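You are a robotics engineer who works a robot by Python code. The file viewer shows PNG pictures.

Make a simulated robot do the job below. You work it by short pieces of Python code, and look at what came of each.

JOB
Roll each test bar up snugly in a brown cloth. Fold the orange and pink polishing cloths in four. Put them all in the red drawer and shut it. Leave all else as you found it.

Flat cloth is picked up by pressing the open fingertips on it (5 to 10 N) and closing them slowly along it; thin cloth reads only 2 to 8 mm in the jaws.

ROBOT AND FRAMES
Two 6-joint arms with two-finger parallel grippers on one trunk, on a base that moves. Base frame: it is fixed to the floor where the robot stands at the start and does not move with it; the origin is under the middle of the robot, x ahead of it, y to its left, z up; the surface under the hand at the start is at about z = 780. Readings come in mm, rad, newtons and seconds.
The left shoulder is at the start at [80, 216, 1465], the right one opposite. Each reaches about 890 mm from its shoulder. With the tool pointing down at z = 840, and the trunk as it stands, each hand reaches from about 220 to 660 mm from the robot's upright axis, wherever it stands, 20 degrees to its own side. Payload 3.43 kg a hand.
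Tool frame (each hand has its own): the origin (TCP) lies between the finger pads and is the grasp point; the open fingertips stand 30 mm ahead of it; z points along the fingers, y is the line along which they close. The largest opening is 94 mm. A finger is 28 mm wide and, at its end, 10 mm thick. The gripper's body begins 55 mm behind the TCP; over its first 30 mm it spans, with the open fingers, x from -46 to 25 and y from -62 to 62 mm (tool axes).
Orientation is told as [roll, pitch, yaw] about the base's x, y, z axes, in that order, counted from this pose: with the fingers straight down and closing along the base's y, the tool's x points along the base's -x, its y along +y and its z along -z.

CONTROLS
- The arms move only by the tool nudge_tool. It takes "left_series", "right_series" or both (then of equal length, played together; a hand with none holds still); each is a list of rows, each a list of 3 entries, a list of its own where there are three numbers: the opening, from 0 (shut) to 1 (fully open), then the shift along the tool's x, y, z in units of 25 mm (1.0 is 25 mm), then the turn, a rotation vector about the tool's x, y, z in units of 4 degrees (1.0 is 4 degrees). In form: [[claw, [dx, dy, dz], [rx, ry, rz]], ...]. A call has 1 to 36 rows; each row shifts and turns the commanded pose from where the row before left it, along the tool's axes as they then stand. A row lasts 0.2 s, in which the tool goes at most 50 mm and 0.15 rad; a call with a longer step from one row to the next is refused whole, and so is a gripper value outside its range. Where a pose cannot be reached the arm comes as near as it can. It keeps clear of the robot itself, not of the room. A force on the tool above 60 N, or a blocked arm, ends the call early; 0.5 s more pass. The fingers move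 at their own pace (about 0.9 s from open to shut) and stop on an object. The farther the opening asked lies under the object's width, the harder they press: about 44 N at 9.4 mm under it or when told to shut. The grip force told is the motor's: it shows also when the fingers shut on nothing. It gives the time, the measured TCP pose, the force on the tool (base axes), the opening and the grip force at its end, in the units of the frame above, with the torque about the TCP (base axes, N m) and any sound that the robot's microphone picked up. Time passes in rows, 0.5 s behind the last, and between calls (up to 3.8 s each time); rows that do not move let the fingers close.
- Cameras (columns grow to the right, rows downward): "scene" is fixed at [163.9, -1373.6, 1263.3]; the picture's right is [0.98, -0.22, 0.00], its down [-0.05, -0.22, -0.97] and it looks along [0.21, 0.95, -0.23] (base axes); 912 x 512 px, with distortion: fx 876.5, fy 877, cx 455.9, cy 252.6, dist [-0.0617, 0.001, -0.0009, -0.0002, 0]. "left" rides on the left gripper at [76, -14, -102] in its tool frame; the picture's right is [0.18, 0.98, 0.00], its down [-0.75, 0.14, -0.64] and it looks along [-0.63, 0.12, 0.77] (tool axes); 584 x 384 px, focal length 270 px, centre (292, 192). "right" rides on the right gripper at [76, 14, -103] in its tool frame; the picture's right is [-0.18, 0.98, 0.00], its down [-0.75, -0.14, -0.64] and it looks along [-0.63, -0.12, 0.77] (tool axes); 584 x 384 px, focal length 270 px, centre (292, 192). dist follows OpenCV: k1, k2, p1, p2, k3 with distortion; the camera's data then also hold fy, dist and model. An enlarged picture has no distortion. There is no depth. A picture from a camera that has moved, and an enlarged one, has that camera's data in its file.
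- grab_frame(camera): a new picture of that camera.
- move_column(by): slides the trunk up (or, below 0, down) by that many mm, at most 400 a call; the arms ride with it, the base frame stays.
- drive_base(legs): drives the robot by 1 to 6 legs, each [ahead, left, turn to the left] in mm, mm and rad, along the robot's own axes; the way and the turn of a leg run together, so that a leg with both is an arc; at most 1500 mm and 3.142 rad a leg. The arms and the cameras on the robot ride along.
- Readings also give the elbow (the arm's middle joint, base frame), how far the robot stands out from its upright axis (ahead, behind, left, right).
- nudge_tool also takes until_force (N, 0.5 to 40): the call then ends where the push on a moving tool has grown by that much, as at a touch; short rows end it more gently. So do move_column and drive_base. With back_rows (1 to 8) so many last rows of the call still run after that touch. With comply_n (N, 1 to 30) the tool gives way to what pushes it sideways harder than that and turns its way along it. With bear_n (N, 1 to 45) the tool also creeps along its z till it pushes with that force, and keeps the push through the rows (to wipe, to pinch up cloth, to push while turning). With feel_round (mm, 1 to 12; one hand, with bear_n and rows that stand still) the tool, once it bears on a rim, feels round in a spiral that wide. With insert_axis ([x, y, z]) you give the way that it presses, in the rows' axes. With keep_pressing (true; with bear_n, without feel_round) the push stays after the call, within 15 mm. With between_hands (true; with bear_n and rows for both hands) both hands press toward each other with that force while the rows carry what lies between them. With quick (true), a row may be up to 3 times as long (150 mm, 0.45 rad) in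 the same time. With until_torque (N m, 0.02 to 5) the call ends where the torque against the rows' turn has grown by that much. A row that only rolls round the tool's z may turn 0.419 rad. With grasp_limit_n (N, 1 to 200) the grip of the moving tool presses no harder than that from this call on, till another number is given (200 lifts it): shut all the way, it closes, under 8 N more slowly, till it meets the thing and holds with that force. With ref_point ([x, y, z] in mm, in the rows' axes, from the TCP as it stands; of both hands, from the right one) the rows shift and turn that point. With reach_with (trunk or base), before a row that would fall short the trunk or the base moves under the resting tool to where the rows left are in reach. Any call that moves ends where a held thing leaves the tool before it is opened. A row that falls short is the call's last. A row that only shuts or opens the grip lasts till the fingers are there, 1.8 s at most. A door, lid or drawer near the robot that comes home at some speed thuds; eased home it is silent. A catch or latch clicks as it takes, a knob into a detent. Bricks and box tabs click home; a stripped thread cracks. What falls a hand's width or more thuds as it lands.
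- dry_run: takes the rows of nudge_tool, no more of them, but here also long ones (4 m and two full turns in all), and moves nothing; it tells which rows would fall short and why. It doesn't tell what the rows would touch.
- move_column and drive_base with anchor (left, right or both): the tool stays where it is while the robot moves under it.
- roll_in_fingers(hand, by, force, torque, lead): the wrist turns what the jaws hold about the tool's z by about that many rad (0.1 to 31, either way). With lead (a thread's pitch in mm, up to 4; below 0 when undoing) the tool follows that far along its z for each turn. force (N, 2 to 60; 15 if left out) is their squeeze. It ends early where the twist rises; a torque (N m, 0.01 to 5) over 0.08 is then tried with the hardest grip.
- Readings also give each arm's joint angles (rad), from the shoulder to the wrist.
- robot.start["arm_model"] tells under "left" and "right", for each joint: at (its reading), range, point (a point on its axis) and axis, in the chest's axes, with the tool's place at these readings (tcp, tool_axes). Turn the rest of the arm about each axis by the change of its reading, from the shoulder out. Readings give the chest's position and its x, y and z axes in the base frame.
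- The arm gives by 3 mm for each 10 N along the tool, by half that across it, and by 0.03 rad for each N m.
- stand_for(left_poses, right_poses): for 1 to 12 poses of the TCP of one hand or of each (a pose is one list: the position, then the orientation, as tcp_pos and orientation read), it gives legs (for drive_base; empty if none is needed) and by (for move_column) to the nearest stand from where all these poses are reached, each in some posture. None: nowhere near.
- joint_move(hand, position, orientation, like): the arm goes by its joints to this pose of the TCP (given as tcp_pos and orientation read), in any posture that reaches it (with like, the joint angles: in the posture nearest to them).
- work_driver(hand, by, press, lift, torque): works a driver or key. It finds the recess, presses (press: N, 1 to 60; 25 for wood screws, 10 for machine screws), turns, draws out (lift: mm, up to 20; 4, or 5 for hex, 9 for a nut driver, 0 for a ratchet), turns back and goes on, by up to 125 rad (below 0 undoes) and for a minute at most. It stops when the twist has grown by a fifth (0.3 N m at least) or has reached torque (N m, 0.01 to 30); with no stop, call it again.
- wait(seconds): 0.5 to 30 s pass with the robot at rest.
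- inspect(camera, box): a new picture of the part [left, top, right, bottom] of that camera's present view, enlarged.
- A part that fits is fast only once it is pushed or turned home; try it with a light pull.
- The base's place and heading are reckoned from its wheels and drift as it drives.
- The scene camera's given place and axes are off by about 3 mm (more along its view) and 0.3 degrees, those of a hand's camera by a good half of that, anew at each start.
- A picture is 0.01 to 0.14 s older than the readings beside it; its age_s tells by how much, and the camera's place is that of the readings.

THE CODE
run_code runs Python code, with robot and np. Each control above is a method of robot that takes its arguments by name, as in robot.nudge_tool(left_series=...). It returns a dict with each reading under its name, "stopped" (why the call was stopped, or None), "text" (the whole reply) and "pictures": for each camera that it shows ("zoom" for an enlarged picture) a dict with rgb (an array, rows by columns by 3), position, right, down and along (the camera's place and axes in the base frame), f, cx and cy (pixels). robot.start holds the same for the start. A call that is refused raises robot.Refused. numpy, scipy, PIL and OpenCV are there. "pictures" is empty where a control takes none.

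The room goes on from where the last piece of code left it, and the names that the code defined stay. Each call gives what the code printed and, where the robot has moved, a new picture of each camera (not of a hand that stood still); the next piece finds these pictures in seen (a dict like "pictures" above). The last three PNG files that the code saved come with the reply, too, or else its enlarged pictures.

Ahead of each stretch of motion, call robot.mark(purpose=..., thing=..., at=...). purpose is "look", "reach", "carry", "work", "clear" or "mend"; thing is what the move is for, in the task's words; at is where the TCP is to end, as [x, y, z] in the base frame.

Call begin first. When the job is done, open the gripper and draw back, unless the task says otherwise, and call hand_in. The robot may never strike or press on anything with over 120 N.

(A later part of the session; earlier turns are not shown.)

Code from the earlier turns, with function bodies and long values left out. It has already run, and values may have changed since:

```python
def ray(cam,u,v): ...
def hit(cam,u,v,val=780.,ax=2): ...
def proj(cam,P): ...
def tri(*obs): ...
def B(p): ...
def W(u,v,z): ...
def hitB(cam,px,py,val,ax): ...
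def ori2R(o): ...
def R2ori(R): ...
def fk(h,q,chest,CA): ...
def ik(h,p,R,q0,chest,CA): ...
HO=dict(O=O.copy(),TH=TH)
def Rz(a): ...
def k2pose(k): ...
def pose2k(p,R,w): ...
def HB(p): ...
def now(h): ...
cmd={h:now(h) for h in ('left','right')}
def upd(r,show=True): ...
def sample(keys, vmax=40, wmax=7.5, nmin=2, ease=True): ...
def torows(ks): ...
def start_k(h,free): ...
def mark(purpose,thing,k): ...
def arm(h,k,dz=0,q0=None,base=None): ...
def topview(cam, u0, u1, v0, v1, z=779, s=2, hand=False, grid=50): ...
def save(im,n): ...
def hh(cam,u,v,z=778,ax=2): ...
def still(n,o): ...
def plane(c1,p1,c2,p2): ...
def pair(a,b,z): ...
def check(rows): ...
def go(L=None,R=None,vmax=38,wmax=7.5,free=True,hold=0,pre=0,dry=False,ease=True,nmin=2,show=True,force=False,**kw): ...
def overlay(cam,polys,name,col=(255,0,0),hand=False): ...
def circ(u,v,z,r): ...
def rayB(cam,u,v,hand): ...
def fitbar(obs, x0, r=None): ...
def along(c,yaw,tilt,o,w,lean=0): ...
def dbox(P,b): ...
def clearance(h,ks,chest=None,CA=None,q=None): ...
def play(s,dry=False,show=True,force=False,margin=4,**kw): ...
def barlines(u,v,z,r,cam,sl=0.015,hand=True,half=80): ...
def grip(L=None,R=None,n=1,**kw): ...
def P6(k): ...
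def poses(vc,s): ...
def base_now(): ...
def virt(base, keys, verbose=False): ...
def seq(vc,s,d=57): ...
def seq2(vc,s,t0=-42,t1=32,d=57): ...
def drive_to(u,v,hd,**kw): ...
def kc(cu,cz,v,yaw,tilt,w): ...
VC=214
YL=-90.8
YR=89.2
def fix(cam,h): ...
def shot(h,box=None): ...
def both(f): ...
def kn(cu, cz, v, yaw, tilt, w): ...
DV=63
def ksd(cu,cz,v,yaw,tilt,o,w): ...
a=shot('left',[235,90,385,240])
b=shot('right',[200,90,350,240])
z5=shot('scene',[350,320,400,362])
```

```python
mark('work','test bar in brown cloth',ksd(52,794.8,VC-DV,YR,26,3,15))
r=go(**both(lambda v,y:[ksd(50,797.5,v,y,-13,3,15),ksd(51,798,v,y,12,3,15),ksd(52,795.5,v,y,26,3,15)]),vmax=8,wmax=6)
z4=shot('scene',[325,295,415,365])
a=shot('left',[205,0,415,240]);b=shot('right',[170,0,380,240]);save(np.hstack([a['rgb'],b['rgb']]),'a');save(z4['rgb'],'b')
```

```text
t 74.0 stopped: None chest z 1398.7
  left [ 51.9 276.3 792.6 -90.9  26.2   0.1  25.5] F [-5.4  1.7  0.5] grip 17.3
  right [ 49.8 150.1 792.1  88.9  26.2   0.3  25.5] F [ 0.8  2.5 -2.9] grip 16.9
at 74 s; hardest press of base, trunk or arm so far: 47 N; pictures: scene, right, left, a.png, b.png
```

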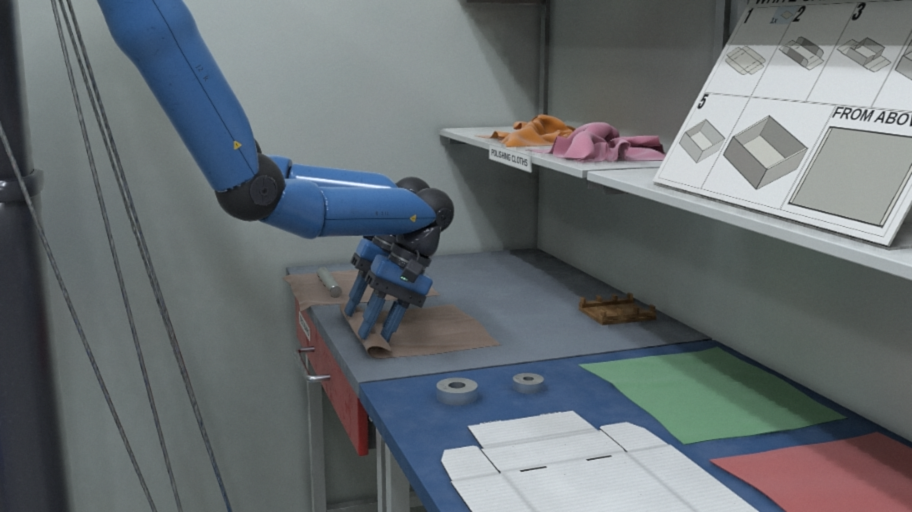

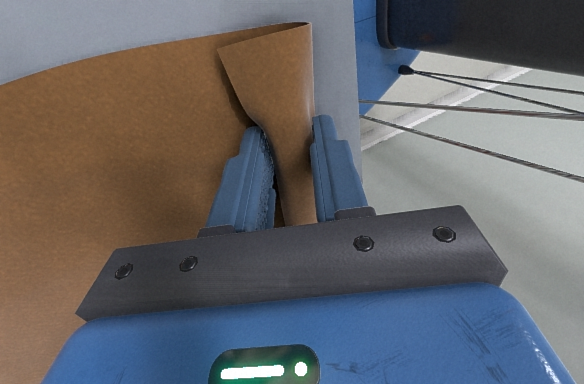

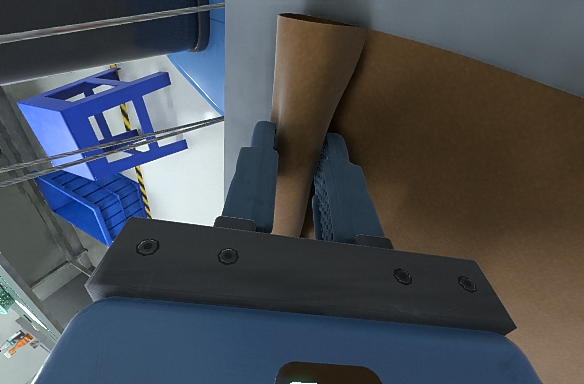

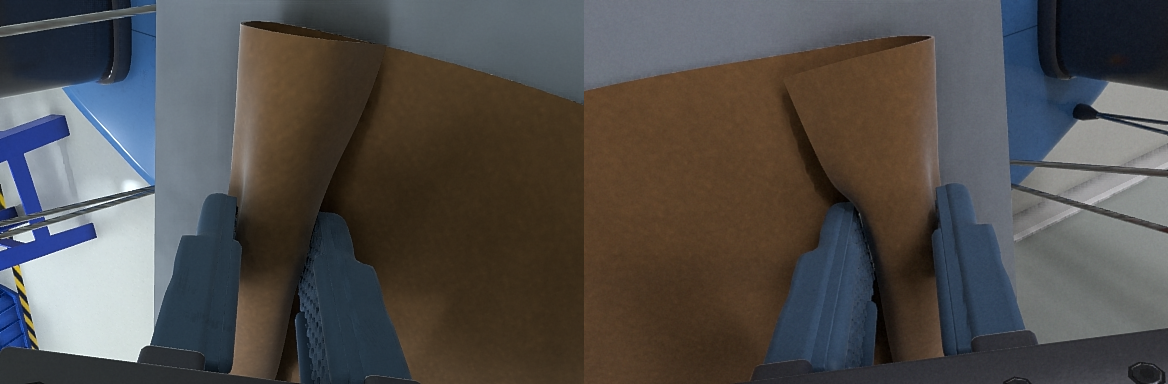

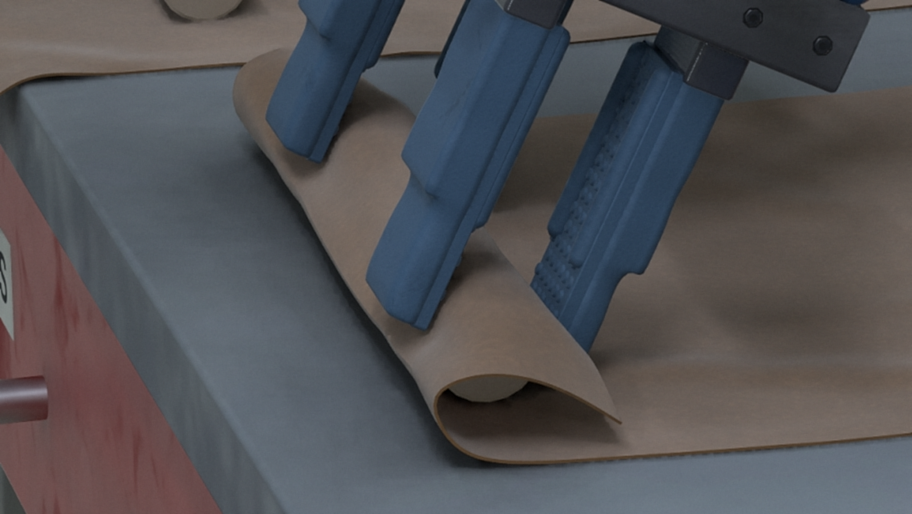

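```python
def regrip(h,cu,cz,t_from,t_to,wopen=42,wclose=15,o=3):
    v,y=(VC+DV,YL) if h=='left' else (VC-DV,YR)
    k0=cmd[h].copy(); k1=k0.copy(); k1[6]=wopen; k1[2]+=(wopen-26)/2*np.sin(np.radians(max(t_from,0)))+0.5
    ks=[k1,ksd(cu+1,cz+1,v,y,0,o-1,wopen),ksd(cu+1,cz+1.5,v,y,t_to,o-1,wopen),ksd(cu,cz,v,y,t_to,o,wclose)]
    return go(**{'L' if h=='left' else 'R':ks},vmax=[2,10,10,1.2],wmax=7.5,hold=1,ease=False)
mark('reach','test bar in brown cloth',ksd(52,794.5,VC-DV,YR,-22,3,15))
r=regrip('right',52,794.5,26,-22)
z4=shot('scene',[325,295,415,365])
```

```text
t 77.6 stopped: None chest z 1398.7
  left [ 51.3 276.6 792.5 -90.2  26.   -0.1  25.5] F [-3.2  3.1  0.1] grip 16.7
  right [ 52.3 151.6 793.3  89.6 -22.3  -0.2  26.6] F [-1.1 -0.6  4.3] grip 17.2
at 78 s; hardest press of base, trunk or arm so far: 47 N; pictures: scene, right, 173_zoom.png
```

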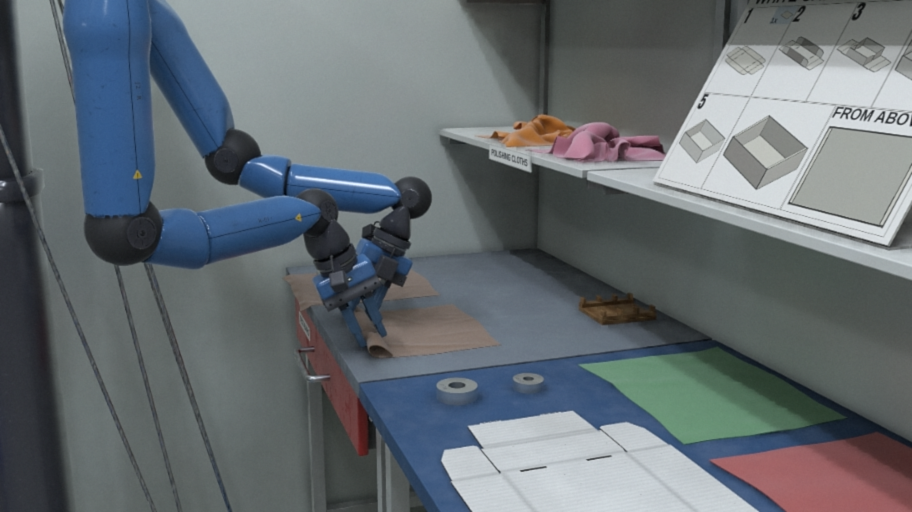

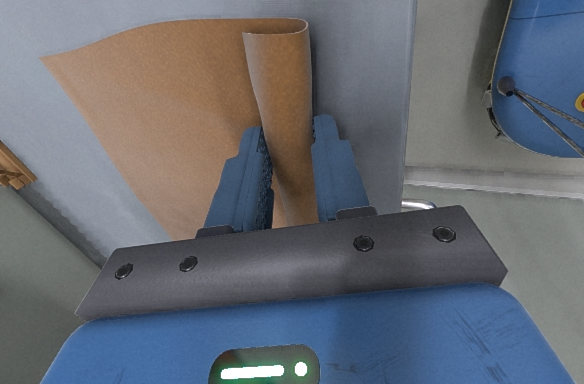

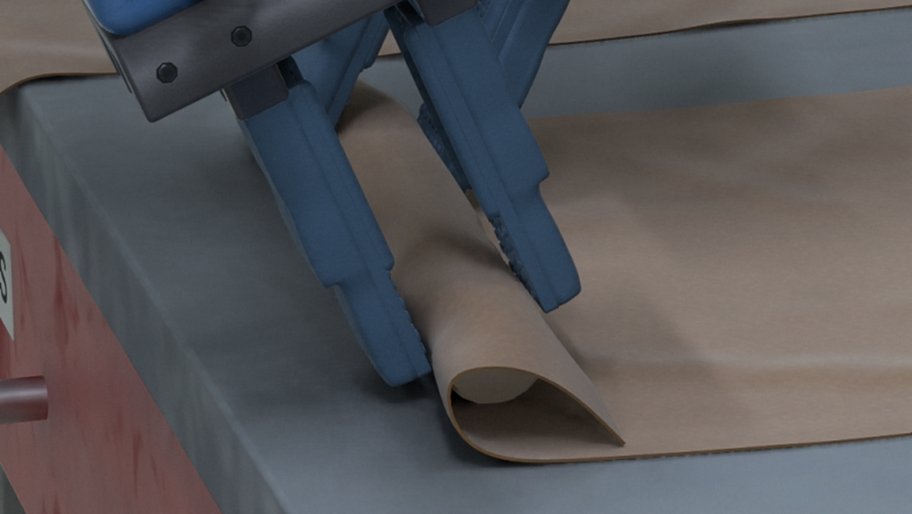

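```python
mark('reach','test bar in brown cloth',ksd(52,794.5,VC+DV,YL,-22,3,15))
r=regrip('left',52,794.5,26,-22)
mark('work','test bar in brown cloth',ksd(61,795.5,VC-DV,YR,27,2.5,15))
r=go(**both(lambda v,y:[ksd(53,797,v,y,-16,2.5,15),ksd(58,797,v,y,12,2.5,15),ksd(61,795.5,v,y,27,2.5,15)]),vmax=8,wmax=6)
z4=shot('scene',[325,295,415,365])
a=shot('left',[205,0,415,240]);b=shot('right',[170,0,380,240]);save(np.hstack([a['rgb'],b['rgb']]),'a');save(z4['rgb'],'b')
```

```text
t 81.2 stopped: None chest z 1398.7
  left [ 54.  277.3 791.8 -90.9 -21.9   0.1  25.5] F [-0.8  0.6  1. ] grip 17.7
  right [ 52.3 151.6 793.5  89.3 -22.5  -0.2  26.5] F [2.2 0.4 4.7] grip 17.2
t 83.7 stopped: None chest z 1398.7
  left [ 60.4 276.8 793.1 -91.2  27.3  -0.1  25.6] F [-4.6  1.   0.1] grip 17.5
  right [ 59.5 151.  794.4  89.2  27.4   0.1  26.5] F [2.3 0.9 3.7] grip 16.5
at 84 s; hardest press of base, trunk or arm so far: 47 N; pictures: scene, right, left, a.png, b.png
```

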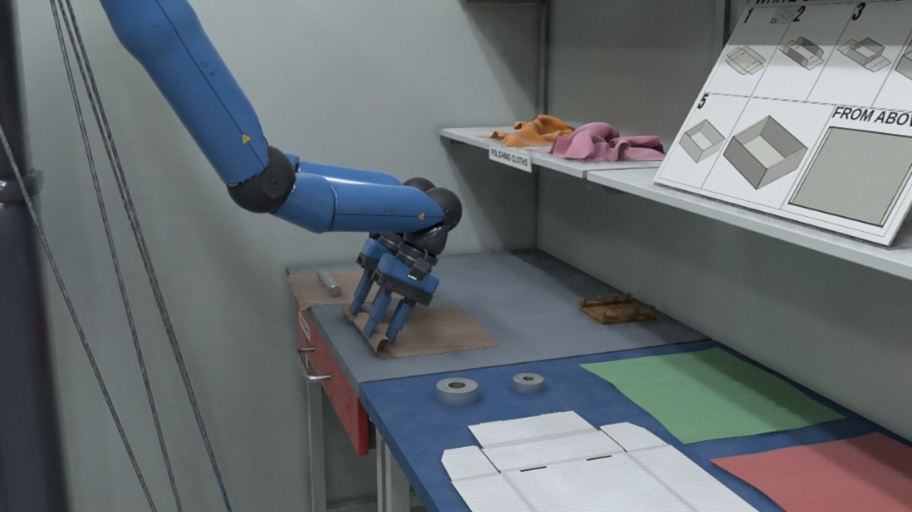

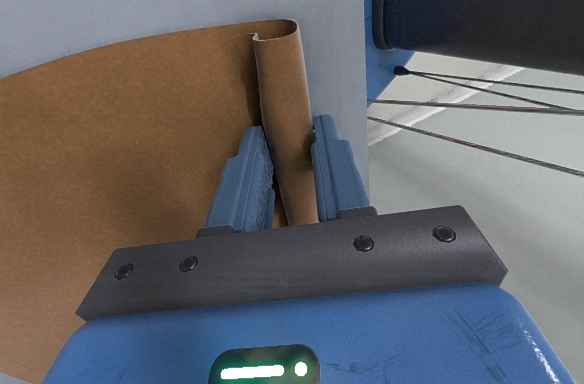

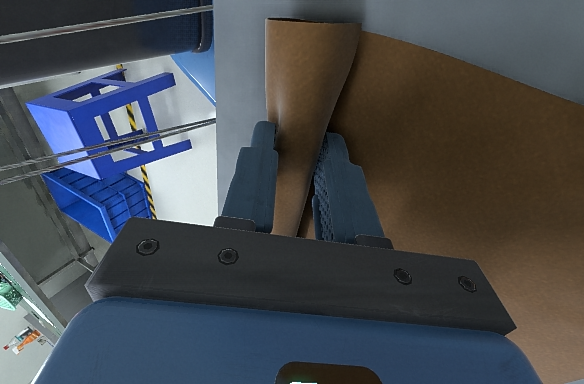

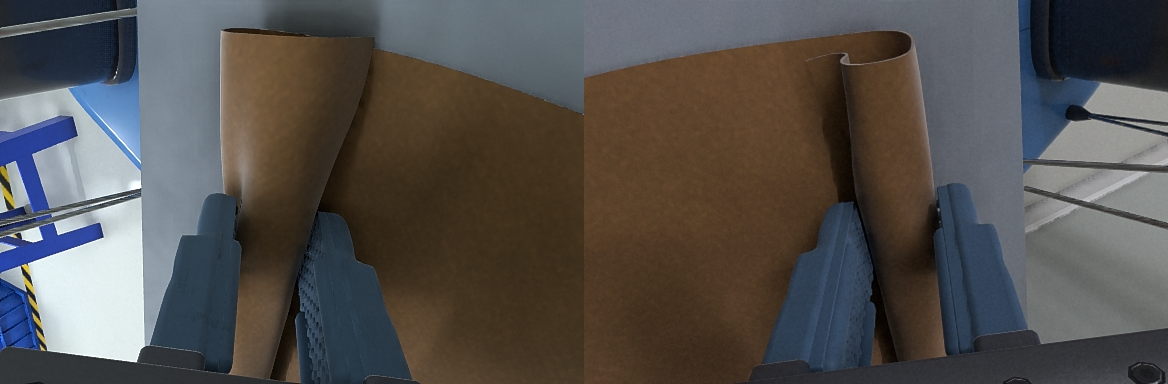

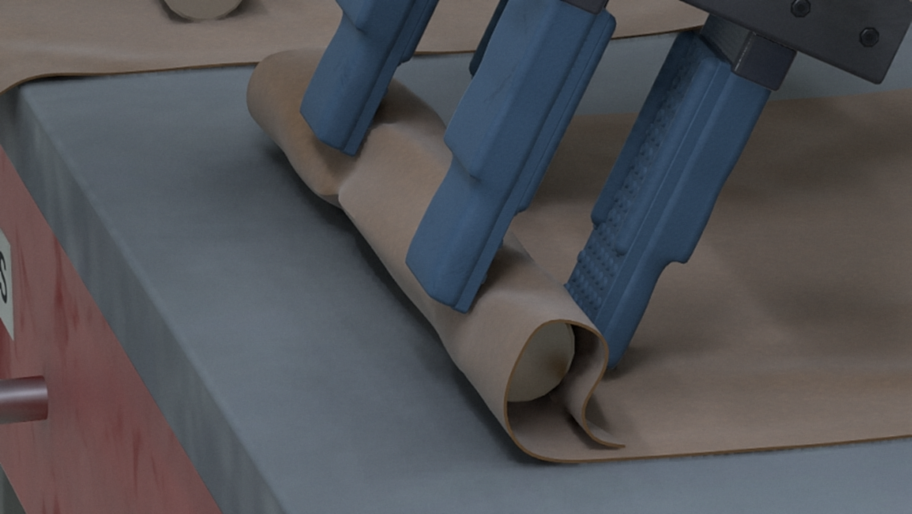

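```python
def kn2(cu,cz,v,yaw,tilt,w):
    t=np.radians(tilt); return [cu+w/2*np.cos(t),v,cz-w/2*np.sin(t),yaw,tilt,0,w]
cu,cz=61.8,795.0
pts=[(49.6,800.0)]+[(cu-12.9*np.sin(np.radians(th)),cz-12.9*np.cos(np.radians(th))) for th in (125,143,160,178)]
ks=[kn2(p[0],p[1],VC+DV,YL,25,31) for p in pts]
mark('mend','brown cloth',ks[-1])
r=go(L=ks,vmax=[1.0,3,3,3,3],wmax=2)
z4=shot('scene',[325,295,415,365])
a=shot('left',[205,0,415,240]);save(a['rgb'],'a');save(z4['rgb'],'b')
```

```text
t 86.9 stopped: None chest z 1398.7
  left [ 76.8 277.3 800.9 -90.6  24.6   0.   30.6] F [-4.4  0.5 -1.8] grip 0.1
  right [ 59.  151.1 794.8  89.2  27.7   0.1  26.1] F [1.9 1.5 4.6] grip 21.3
at 87 s; hardest press of base, trunk or arm so far: 47 N; pictures: scene, left, a.png, b.png
```

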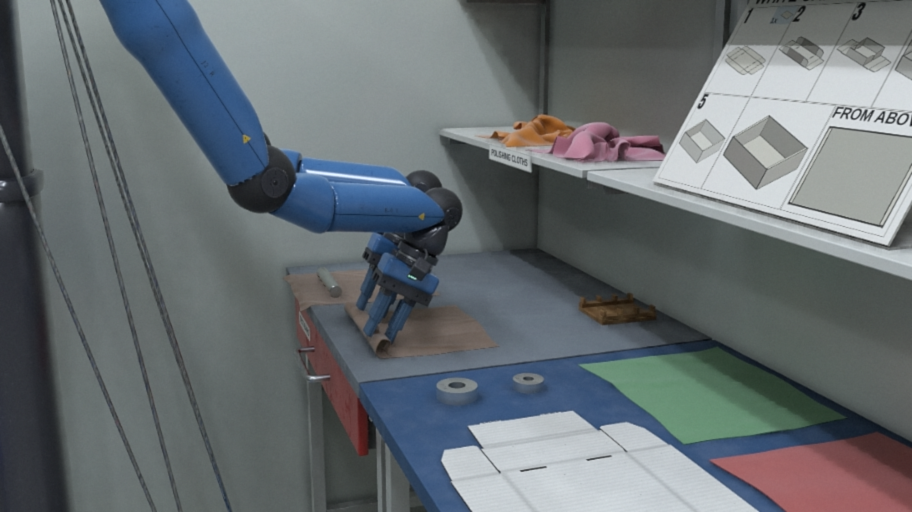

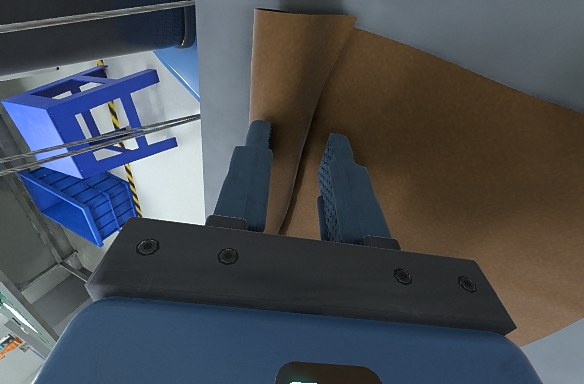

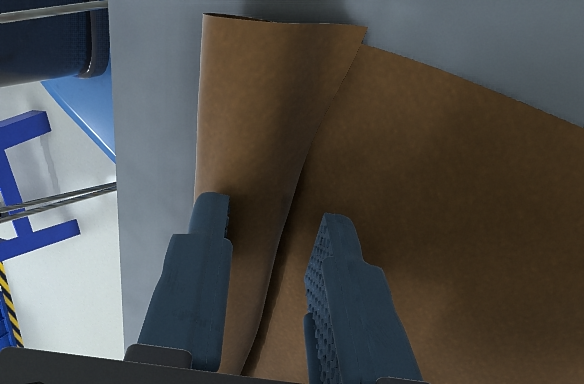

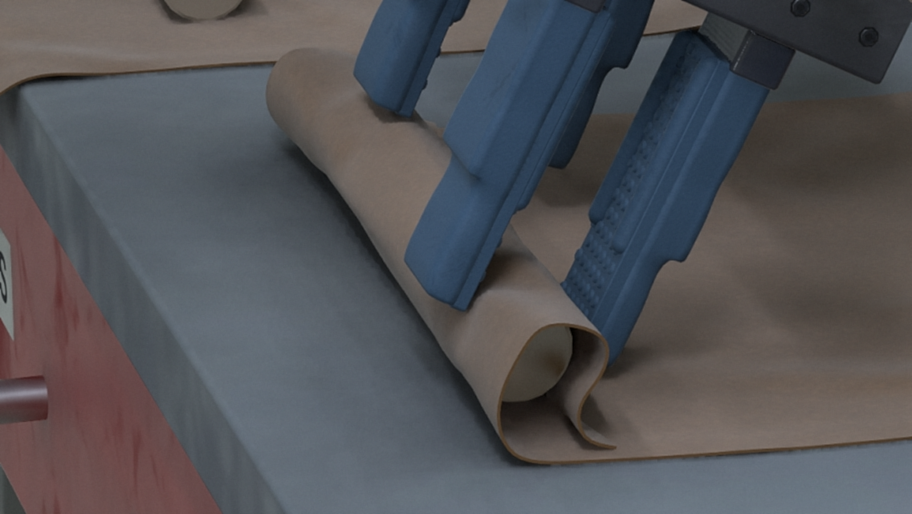

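```python
v=VC+DV
ks=[[76,v,805,YL,23,0,40],[68,v,809,YL,10,0,52],[60.5,v,803,YL,-8,0,52],[61.5,v,790,YL,-11,0,52]]
mark('reach','test bar in brown cloth',ks[-1])
r=go(L=ks,vmax=[4,8,8,7],wmax=7.5,show=False)
z4=shot('scene',[325,295,415,365]);a=shot('left',[205,0,415,240])
r=go(L=[[62.3,v,790.3,YL,-12,0,15]],vmax=0.5,nmin=4,hold=1)
z5=shot('scene',[325,295,415,365]);b=shot('left',[205,0,415,240])
save(np.hstack([a['rgb'],b['rgb']]),'a');save(z5['rgb'],'b')
```

```text
t 92.5 stopped: None chest z 1398.6
  left [ 61.6 277.  790.1 -90.7 -11.8   0.   26.7] F [-3.9  0.4 -1.4] grip 11.5
  right [ 59.1 151.1 794.8  88.9  27.6   0.1  26.2] F [2.  1.5 3.2] grip 21.1
at 93 s; hardest press of base, trunk or arm so far: 47 N; pictures: scene, left, a.png, b.png
```

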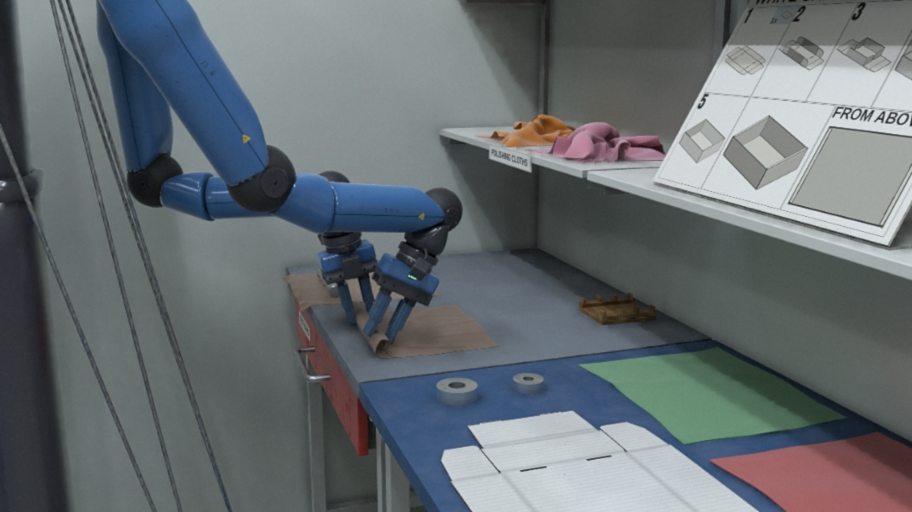

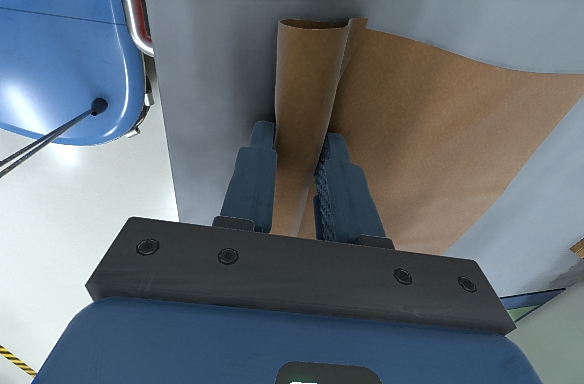

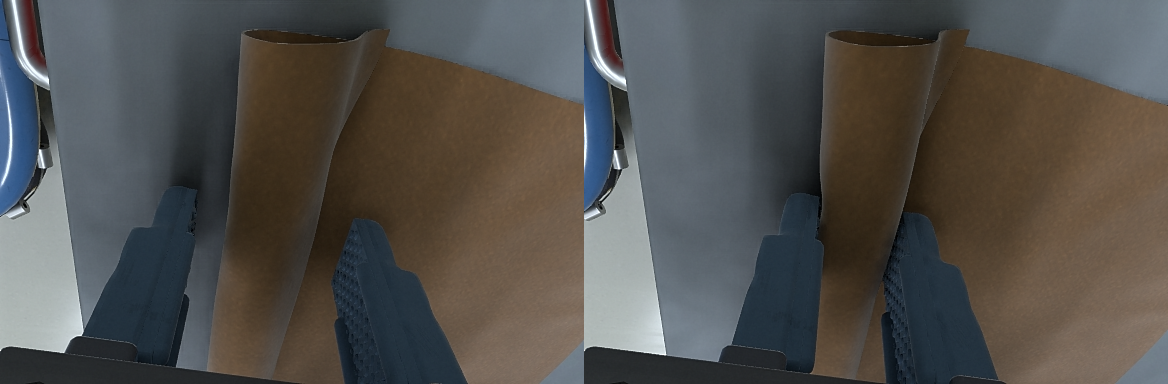

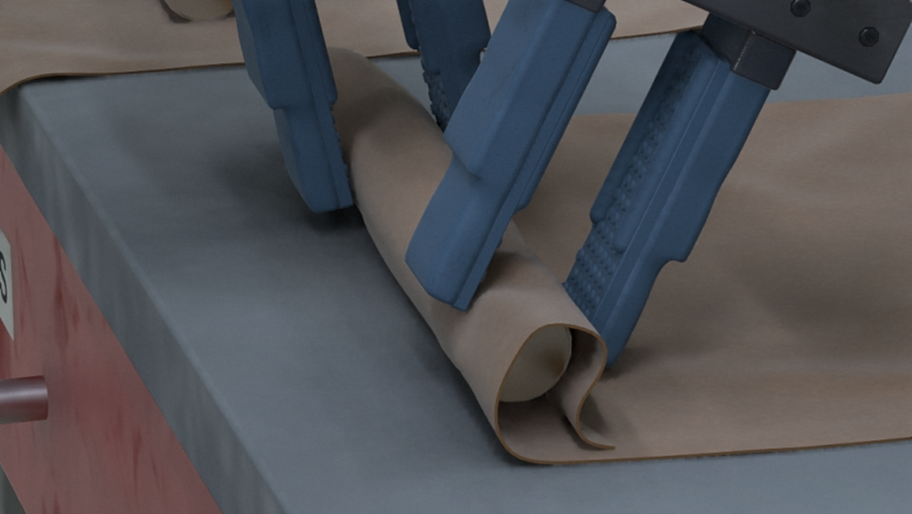

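```python
vl,vr=VC+DV,VC-DV
kl0=now('left');kl0[6]=15
kr0=now('right');kr0[6]=46;kr0[2]+=5
Lk=[kl0,ksd(65.5,795.5,vl,YL,5,4,15),ksd(70.5,796.5,vl,YL,26,4,15)]
Rk=[kr0,[64,vr,797,YR,8,0,50],[69.5,vr,791.5,YR,-14,0,48]]
mark('work','test bar in brown cloth',Lk[-1])
r=go(L=Lk,R=Rk,vmax=[1.6,8,8],wmax=6,show=False)
r=go(R=[ksd(70.5,795.3,vr,YR,-15,4,15)],vmax=0.5,nmin=4,hold=1)
z4=shot('scene',[325,295,415,365])
a=shot('left',[205,0,415,240]);b=shot('right',[170,0,380,240]);save(np.hstack([a['rgb'],b['rgb']]),'a');save(z4['rgb'],'b')
```

```text
t 99.6 stopped: None chest z 1398.6
  left [ 70.8 276.9 792.6 -90.6  25.3   0.1  26.5] F [-3.   2.4 -0.2] grip 17.5
  right [ 70.9 151.3 791.8  88.9 -15.   -0.3  26.4] F [ 0.4 -0.3  0.5] grip 17.2
at 100 s; hardest press of base, trunk or arm so far: 47 N; pictures: scene, right, left, a.png, b.png
```

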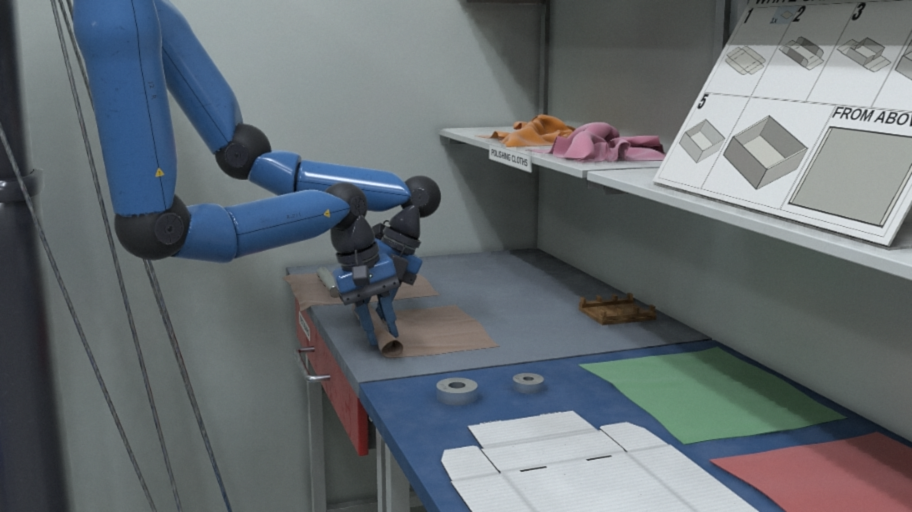

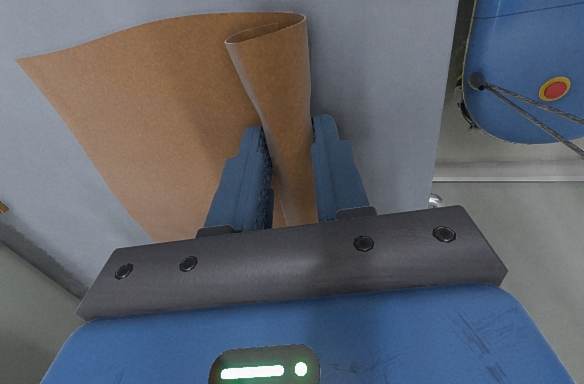

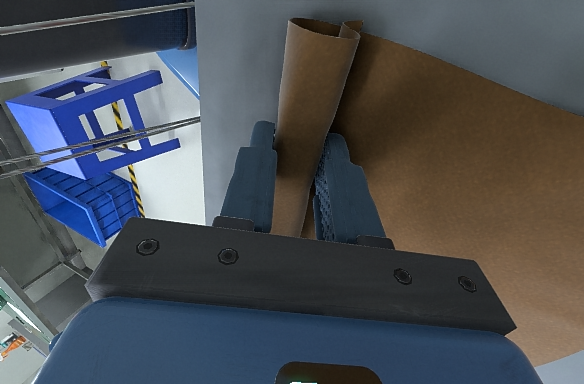

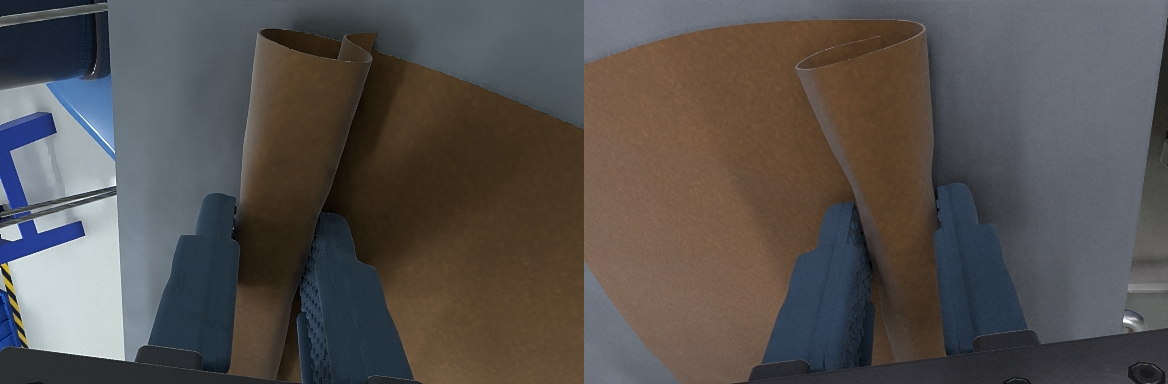

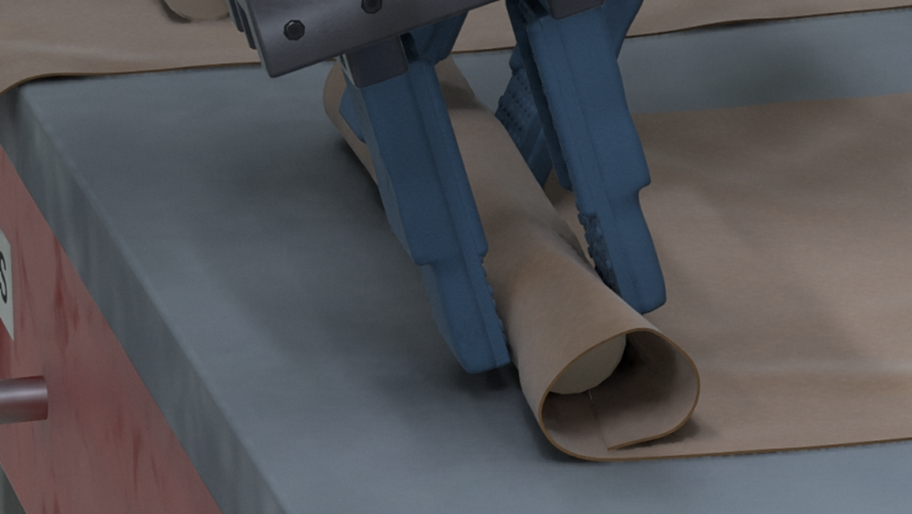

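```python
kl0=now('left');kl0[6]=44;kl0[2]+=5
kr0=now('right');kr0[6]=15
Lk=[kl0,[70,vl,803,YL,16,0,46],[72,vl,820,YL,4,0,44]]
Rk=[kr0,ksd(75.5,796,vr,YR,5,4,15),ksd(81,797,vr,YR,27,4,15)]
mark('work','test bar in brown cloth',Rk[-1])
r=go(L=Lk,R=Rk,vmax=[1.6,8,8],wmax=6)
z4=shot('scene',[335,295,425,365])
a=shot('left',[205,0,415,240]);b=shot('right',[170,0,380,240]);save(np.hstack([a['rgb'],b['rgb']]),'a');save(z4['rgb'],'b')
```

```text
t 102.5 stopped: None chest z 1398.6
  left [ 73.2 277.5 821.3 -90.7   4.2  -0.4  44.5] F [ 0.   2.  -2.6] grip 0.0
  right [ 78.1 150.7 793.9  89.   26.9   0.1  26.4] F [-2.4 -1.  -4.9] grip 17.2
at 102 s; hardest press of base, trunk or arm so far: 47 N; pictures: scene, right, left, a.png, b.png
```

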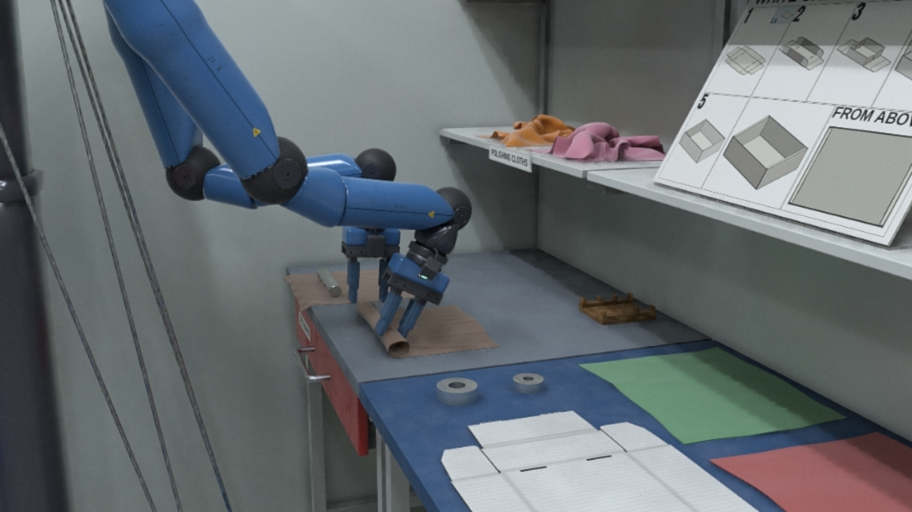

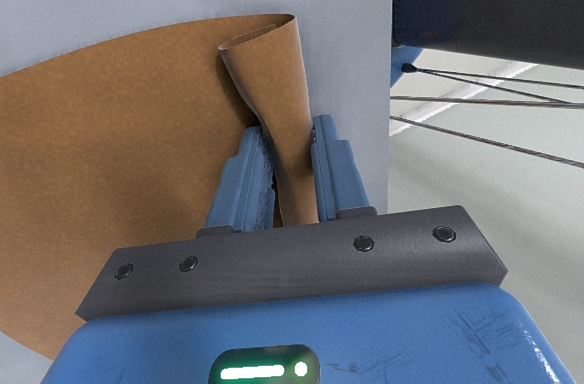

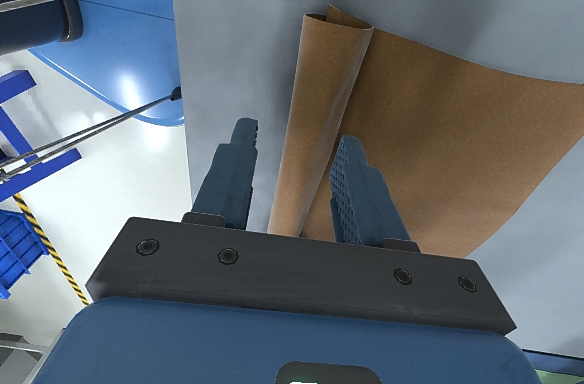

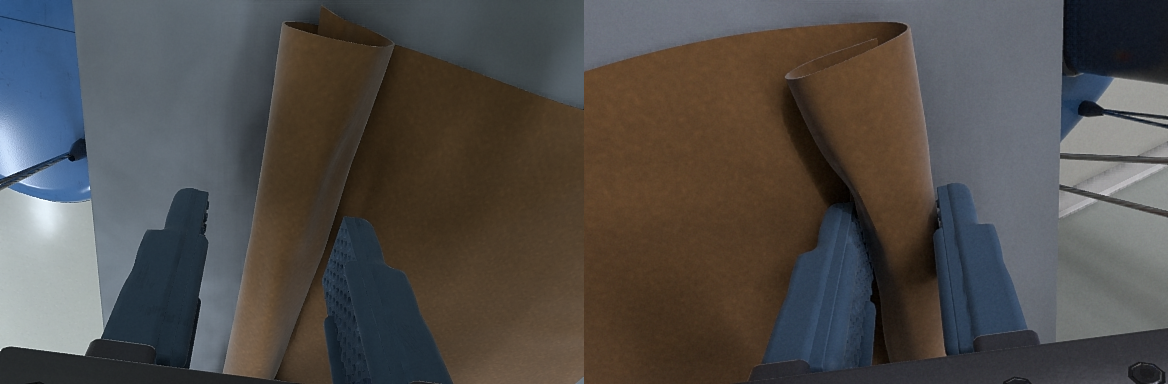

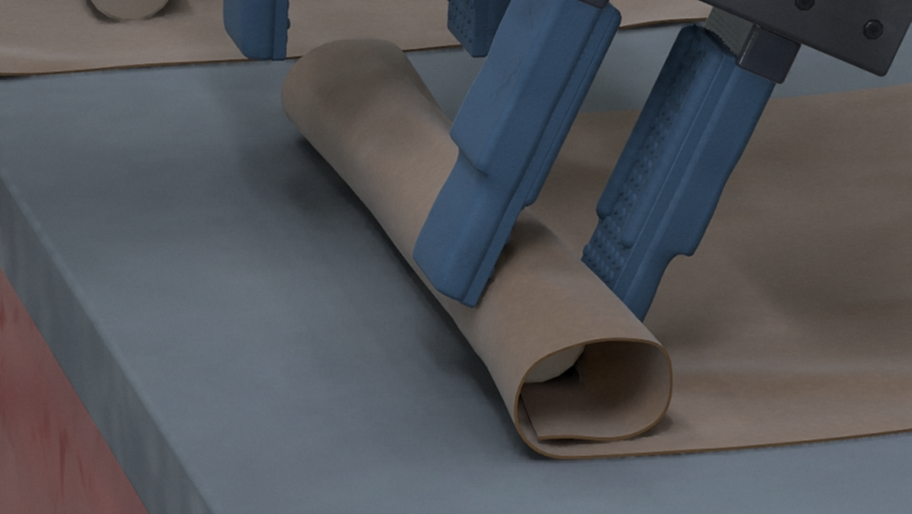

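```python
print([hh(a,*p,795) for p in [(262,180),(343,190),(238,300),(303,310)]])
DV=58;vl,vr=VC+DV,VC-DV
kr0=now('right');kr0[6]=42;kr0[2]+=3.5
kl0=now('left');kl0[6]=40
Rk=[kr0,[80,vr-3,806,YR,18,0,44],[72,vr,823,YR,6,0,36],[56,vr,818,YR,0,0,13],[47,vr,808,YR,0,0,13]]
Lk=[kl0,[70,vl+3,821,YL,3,0,30],[66,vl,821,YL,2,0,20],[57,vl,818,YL,0,0,13],[48.5,vl,808,YL,0,0,13]]
mark('reach','rolled test bar',Rk[-1])
r=go(L=Lk,R=Rk,vmax=[1.6,10,10,8,8],wmax=7)
z4=shot('scene',[335,295,425,365])
```

```text
[array([ 67.4, 286.6, 795. ]), array([ 98.6, 288.9, 795. ]), array([ 66.3, 225.9, 795. ]), array([ 97.5, 227. , 795. ])]
t 106.0 stopped: None chest z 1398.6
  left [ 47.5 272.4 807.  -91.    0.4   0.   13.3] F [ 0.8 -1.1 -0.6] grip 0.0
  right [ 46.7 156.5 808.6  89.5  -0.    0.1  12.6] F [-0.4  1.8  1.9] grip 0.1
at 106 s; hardest press of base, trunk or arm so far: 47 N; pictures: scene, right, left, 213_zoom.png
```

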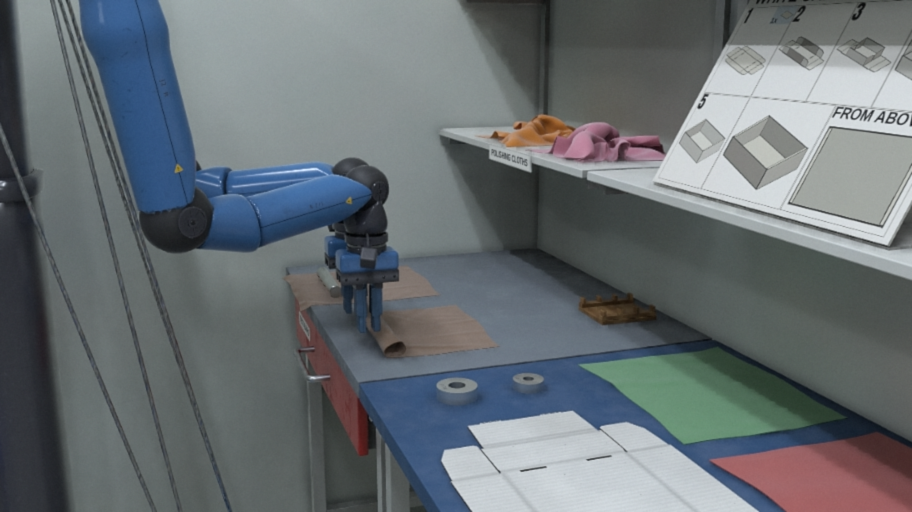

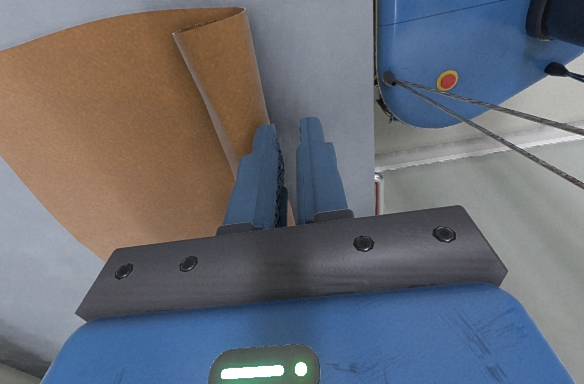

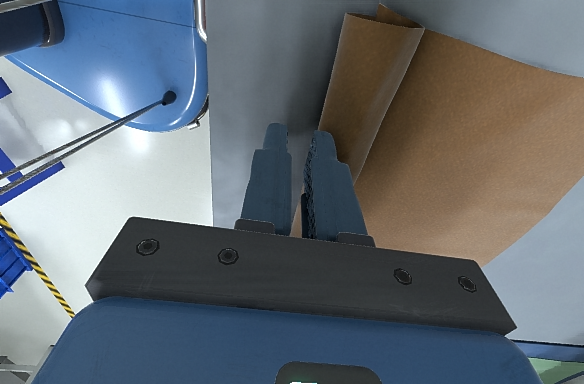

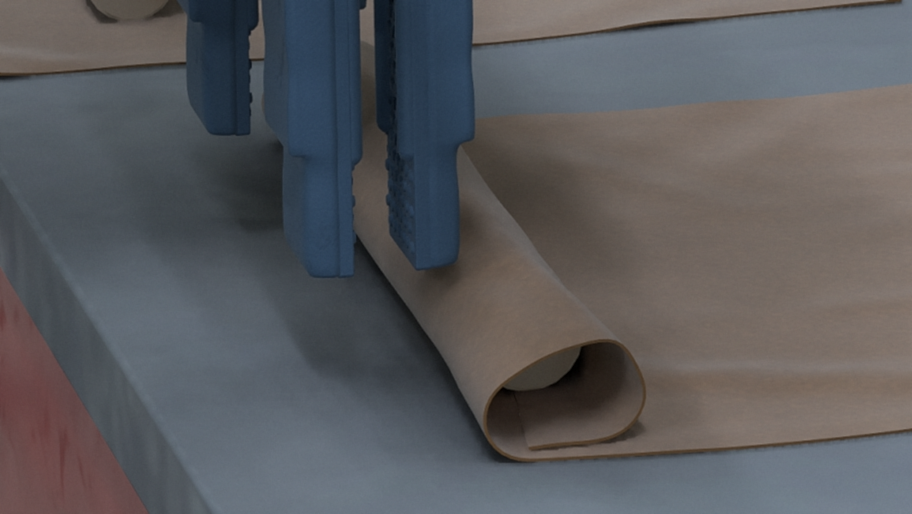

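```python
mark('work','rolled test bar',[118,vr,807,YR,0,0,13])
r=go(L=[[56,vl,806.8,YL,0,0,13],[119.5,vl,806.8,YL,0,0,13]],R=[[54.5,vr,806.8,YR,0,0,13],[118,vr,806.8,YR,0,0,13]],vmax=11)
z4=shot('scene',[350,295,440,365])
a=shot('left',[205,0,415,240]);b=shot('right',[170,0,380,240]);save(np.hstack([a['rgb'],b['rgb']]),'a');save(z4['rgb'],'b')
```

```text
t 108.1 stopped: None chest z 1398.7
  left [120.2 270.8 807.3 -90.6  -0.2   0.3  13.3] F [-2.9  0.4 -0.5] grip 0.0
  right [118.2 155.3 807.   89.    0.1   0.1  12.6] F [-2.1 -1.3  1.5] grip 0.1
at 108 s; hardest press of base, trunk or arm so far: 47 N; pictures: scene, right, left, a.png, b.png
```

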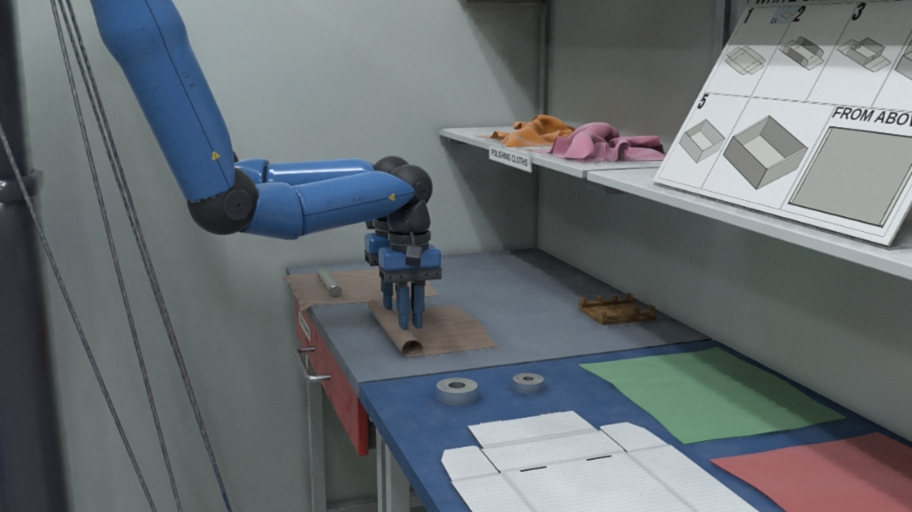

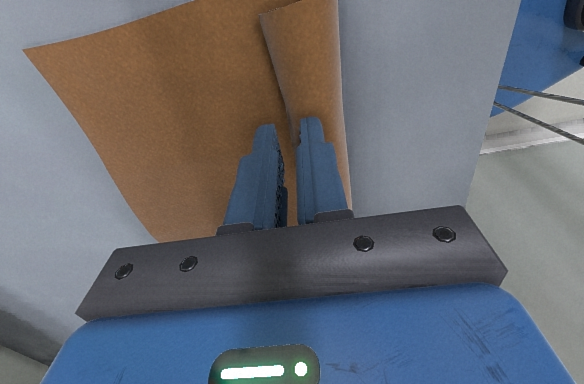

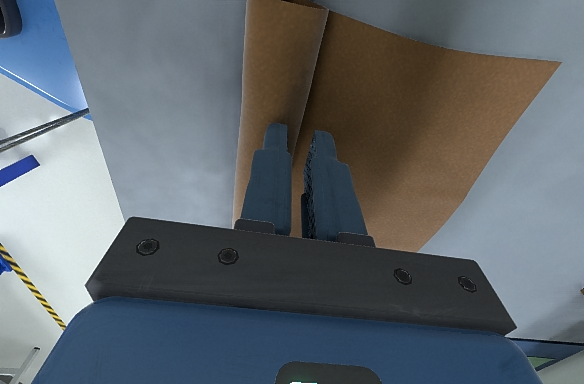

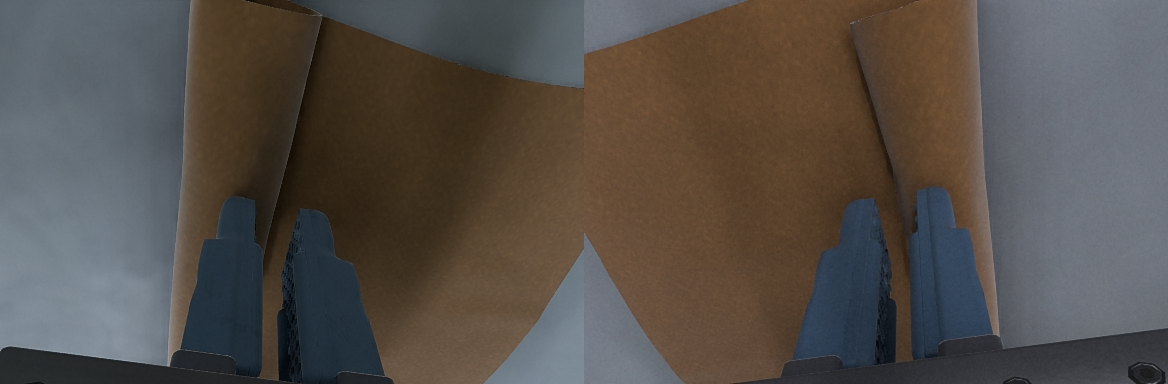

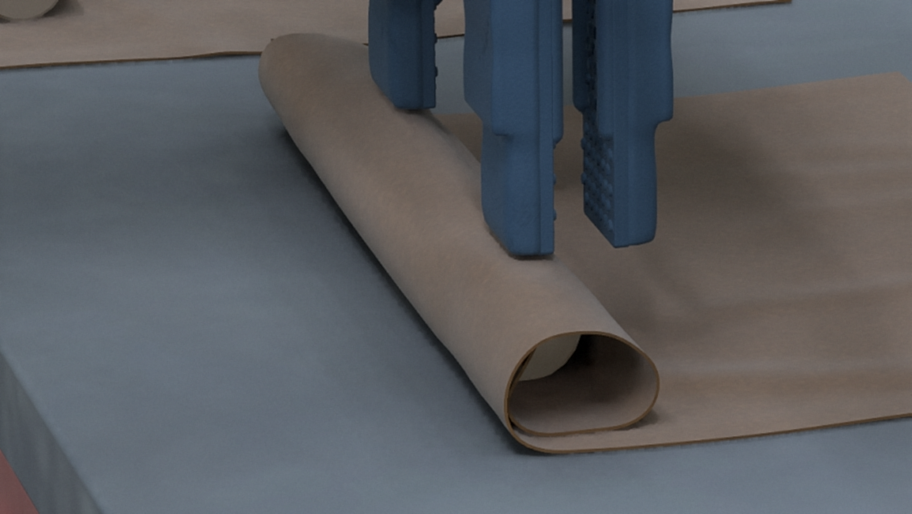

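```python
def brown(im):
    im=im.astype(float); return (im[...,0]>1.13*im[...,2])&(im[...,0]>im[...,1])&(im[...,1]>0.55*im[...,0])
def rollback(h,cam=None,z=795,u0=10,u1=380):
    cam=shot(h) if cam is None else cam; k=now(h); sg=1 if h=='left' else -1; out=[]
    for v in (k[1]+sg*22,k[1]+sg*36):
        us=np.arange(max(u0,k[0]-110),min(u1,k[0]+110),0.5); q=proj(cam,HO['O']+np.stack([us,0*us+v,0*us+z],1)@Rz(HO['TH']).T)
        ok=(q[:,0]>0)&(q[:,0]<583)&(q[:,1]>0)&(q[:,1]<383); m=np.zeros(len(us),bool)
        m[ok]=brown(cam['rgb'][np.round(q[ok,1]).astype(int),np.round(q[ok,0]).astype(int)])
        i=np.where(np.convolve(m,np.ones(8),'valid')==8)[0]
        if len(i):
            ub=us[i[0]]; o=HB(cam['position']); a_=np.arctan2(ub-o[0],o[2]-z); out.append(round(float(ub+14.5/np.cos(a_)),1))
    return out
print(rollback('left'),rollback('right'))
def stroke(c,z,adv=34,skew=1.5):
    def ks(v,y,d):
        k=cmd['left' if d>0 else 'right']
        return [[k[0]+2,v,z+8,y,0,0,13],[c-20+d,v,z+9,y,0,0,13],[c-31+d,v,z+1,y,0,0,13],[c-22+d,v,z,y,0,0,13],[c+adv+14+d,v,z,y,0,0,13]]
    mark('work','rolled test bar',[c+adv+14,VC-DV,z,YR,0,0,13])
    r=go(L=ks(VC+DV,YL,skew/2),R=ks(VC-DV,YR,-skew/2),vmax=[7,22,9,8,13])
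    print('roll at',rollback('left'),rollback('right'))
stroke(103,806)
z4=shot('scene',[370,290,460,360])
```

```text
[102.8, 102.3] [101.6, 101.6]
t 111.2 stopped: None chest z 1398.7
  left [151.8 272.4 807.2 -91.    0.   -0.2  13.3] F [-0.3  0.4  3.1] grip 0.0
  right [150.4 155.9 807.2  89.    0.1   0.1  12.5] F [-1.2  0.7  2.6] grip 0.1
roll at [139.9, 138.9] [137.4, 135.9]
at 111 s; hardest press of base, trunk or arm so far: 47 N; pictures: scene, right, left, 227_zoom.png
```

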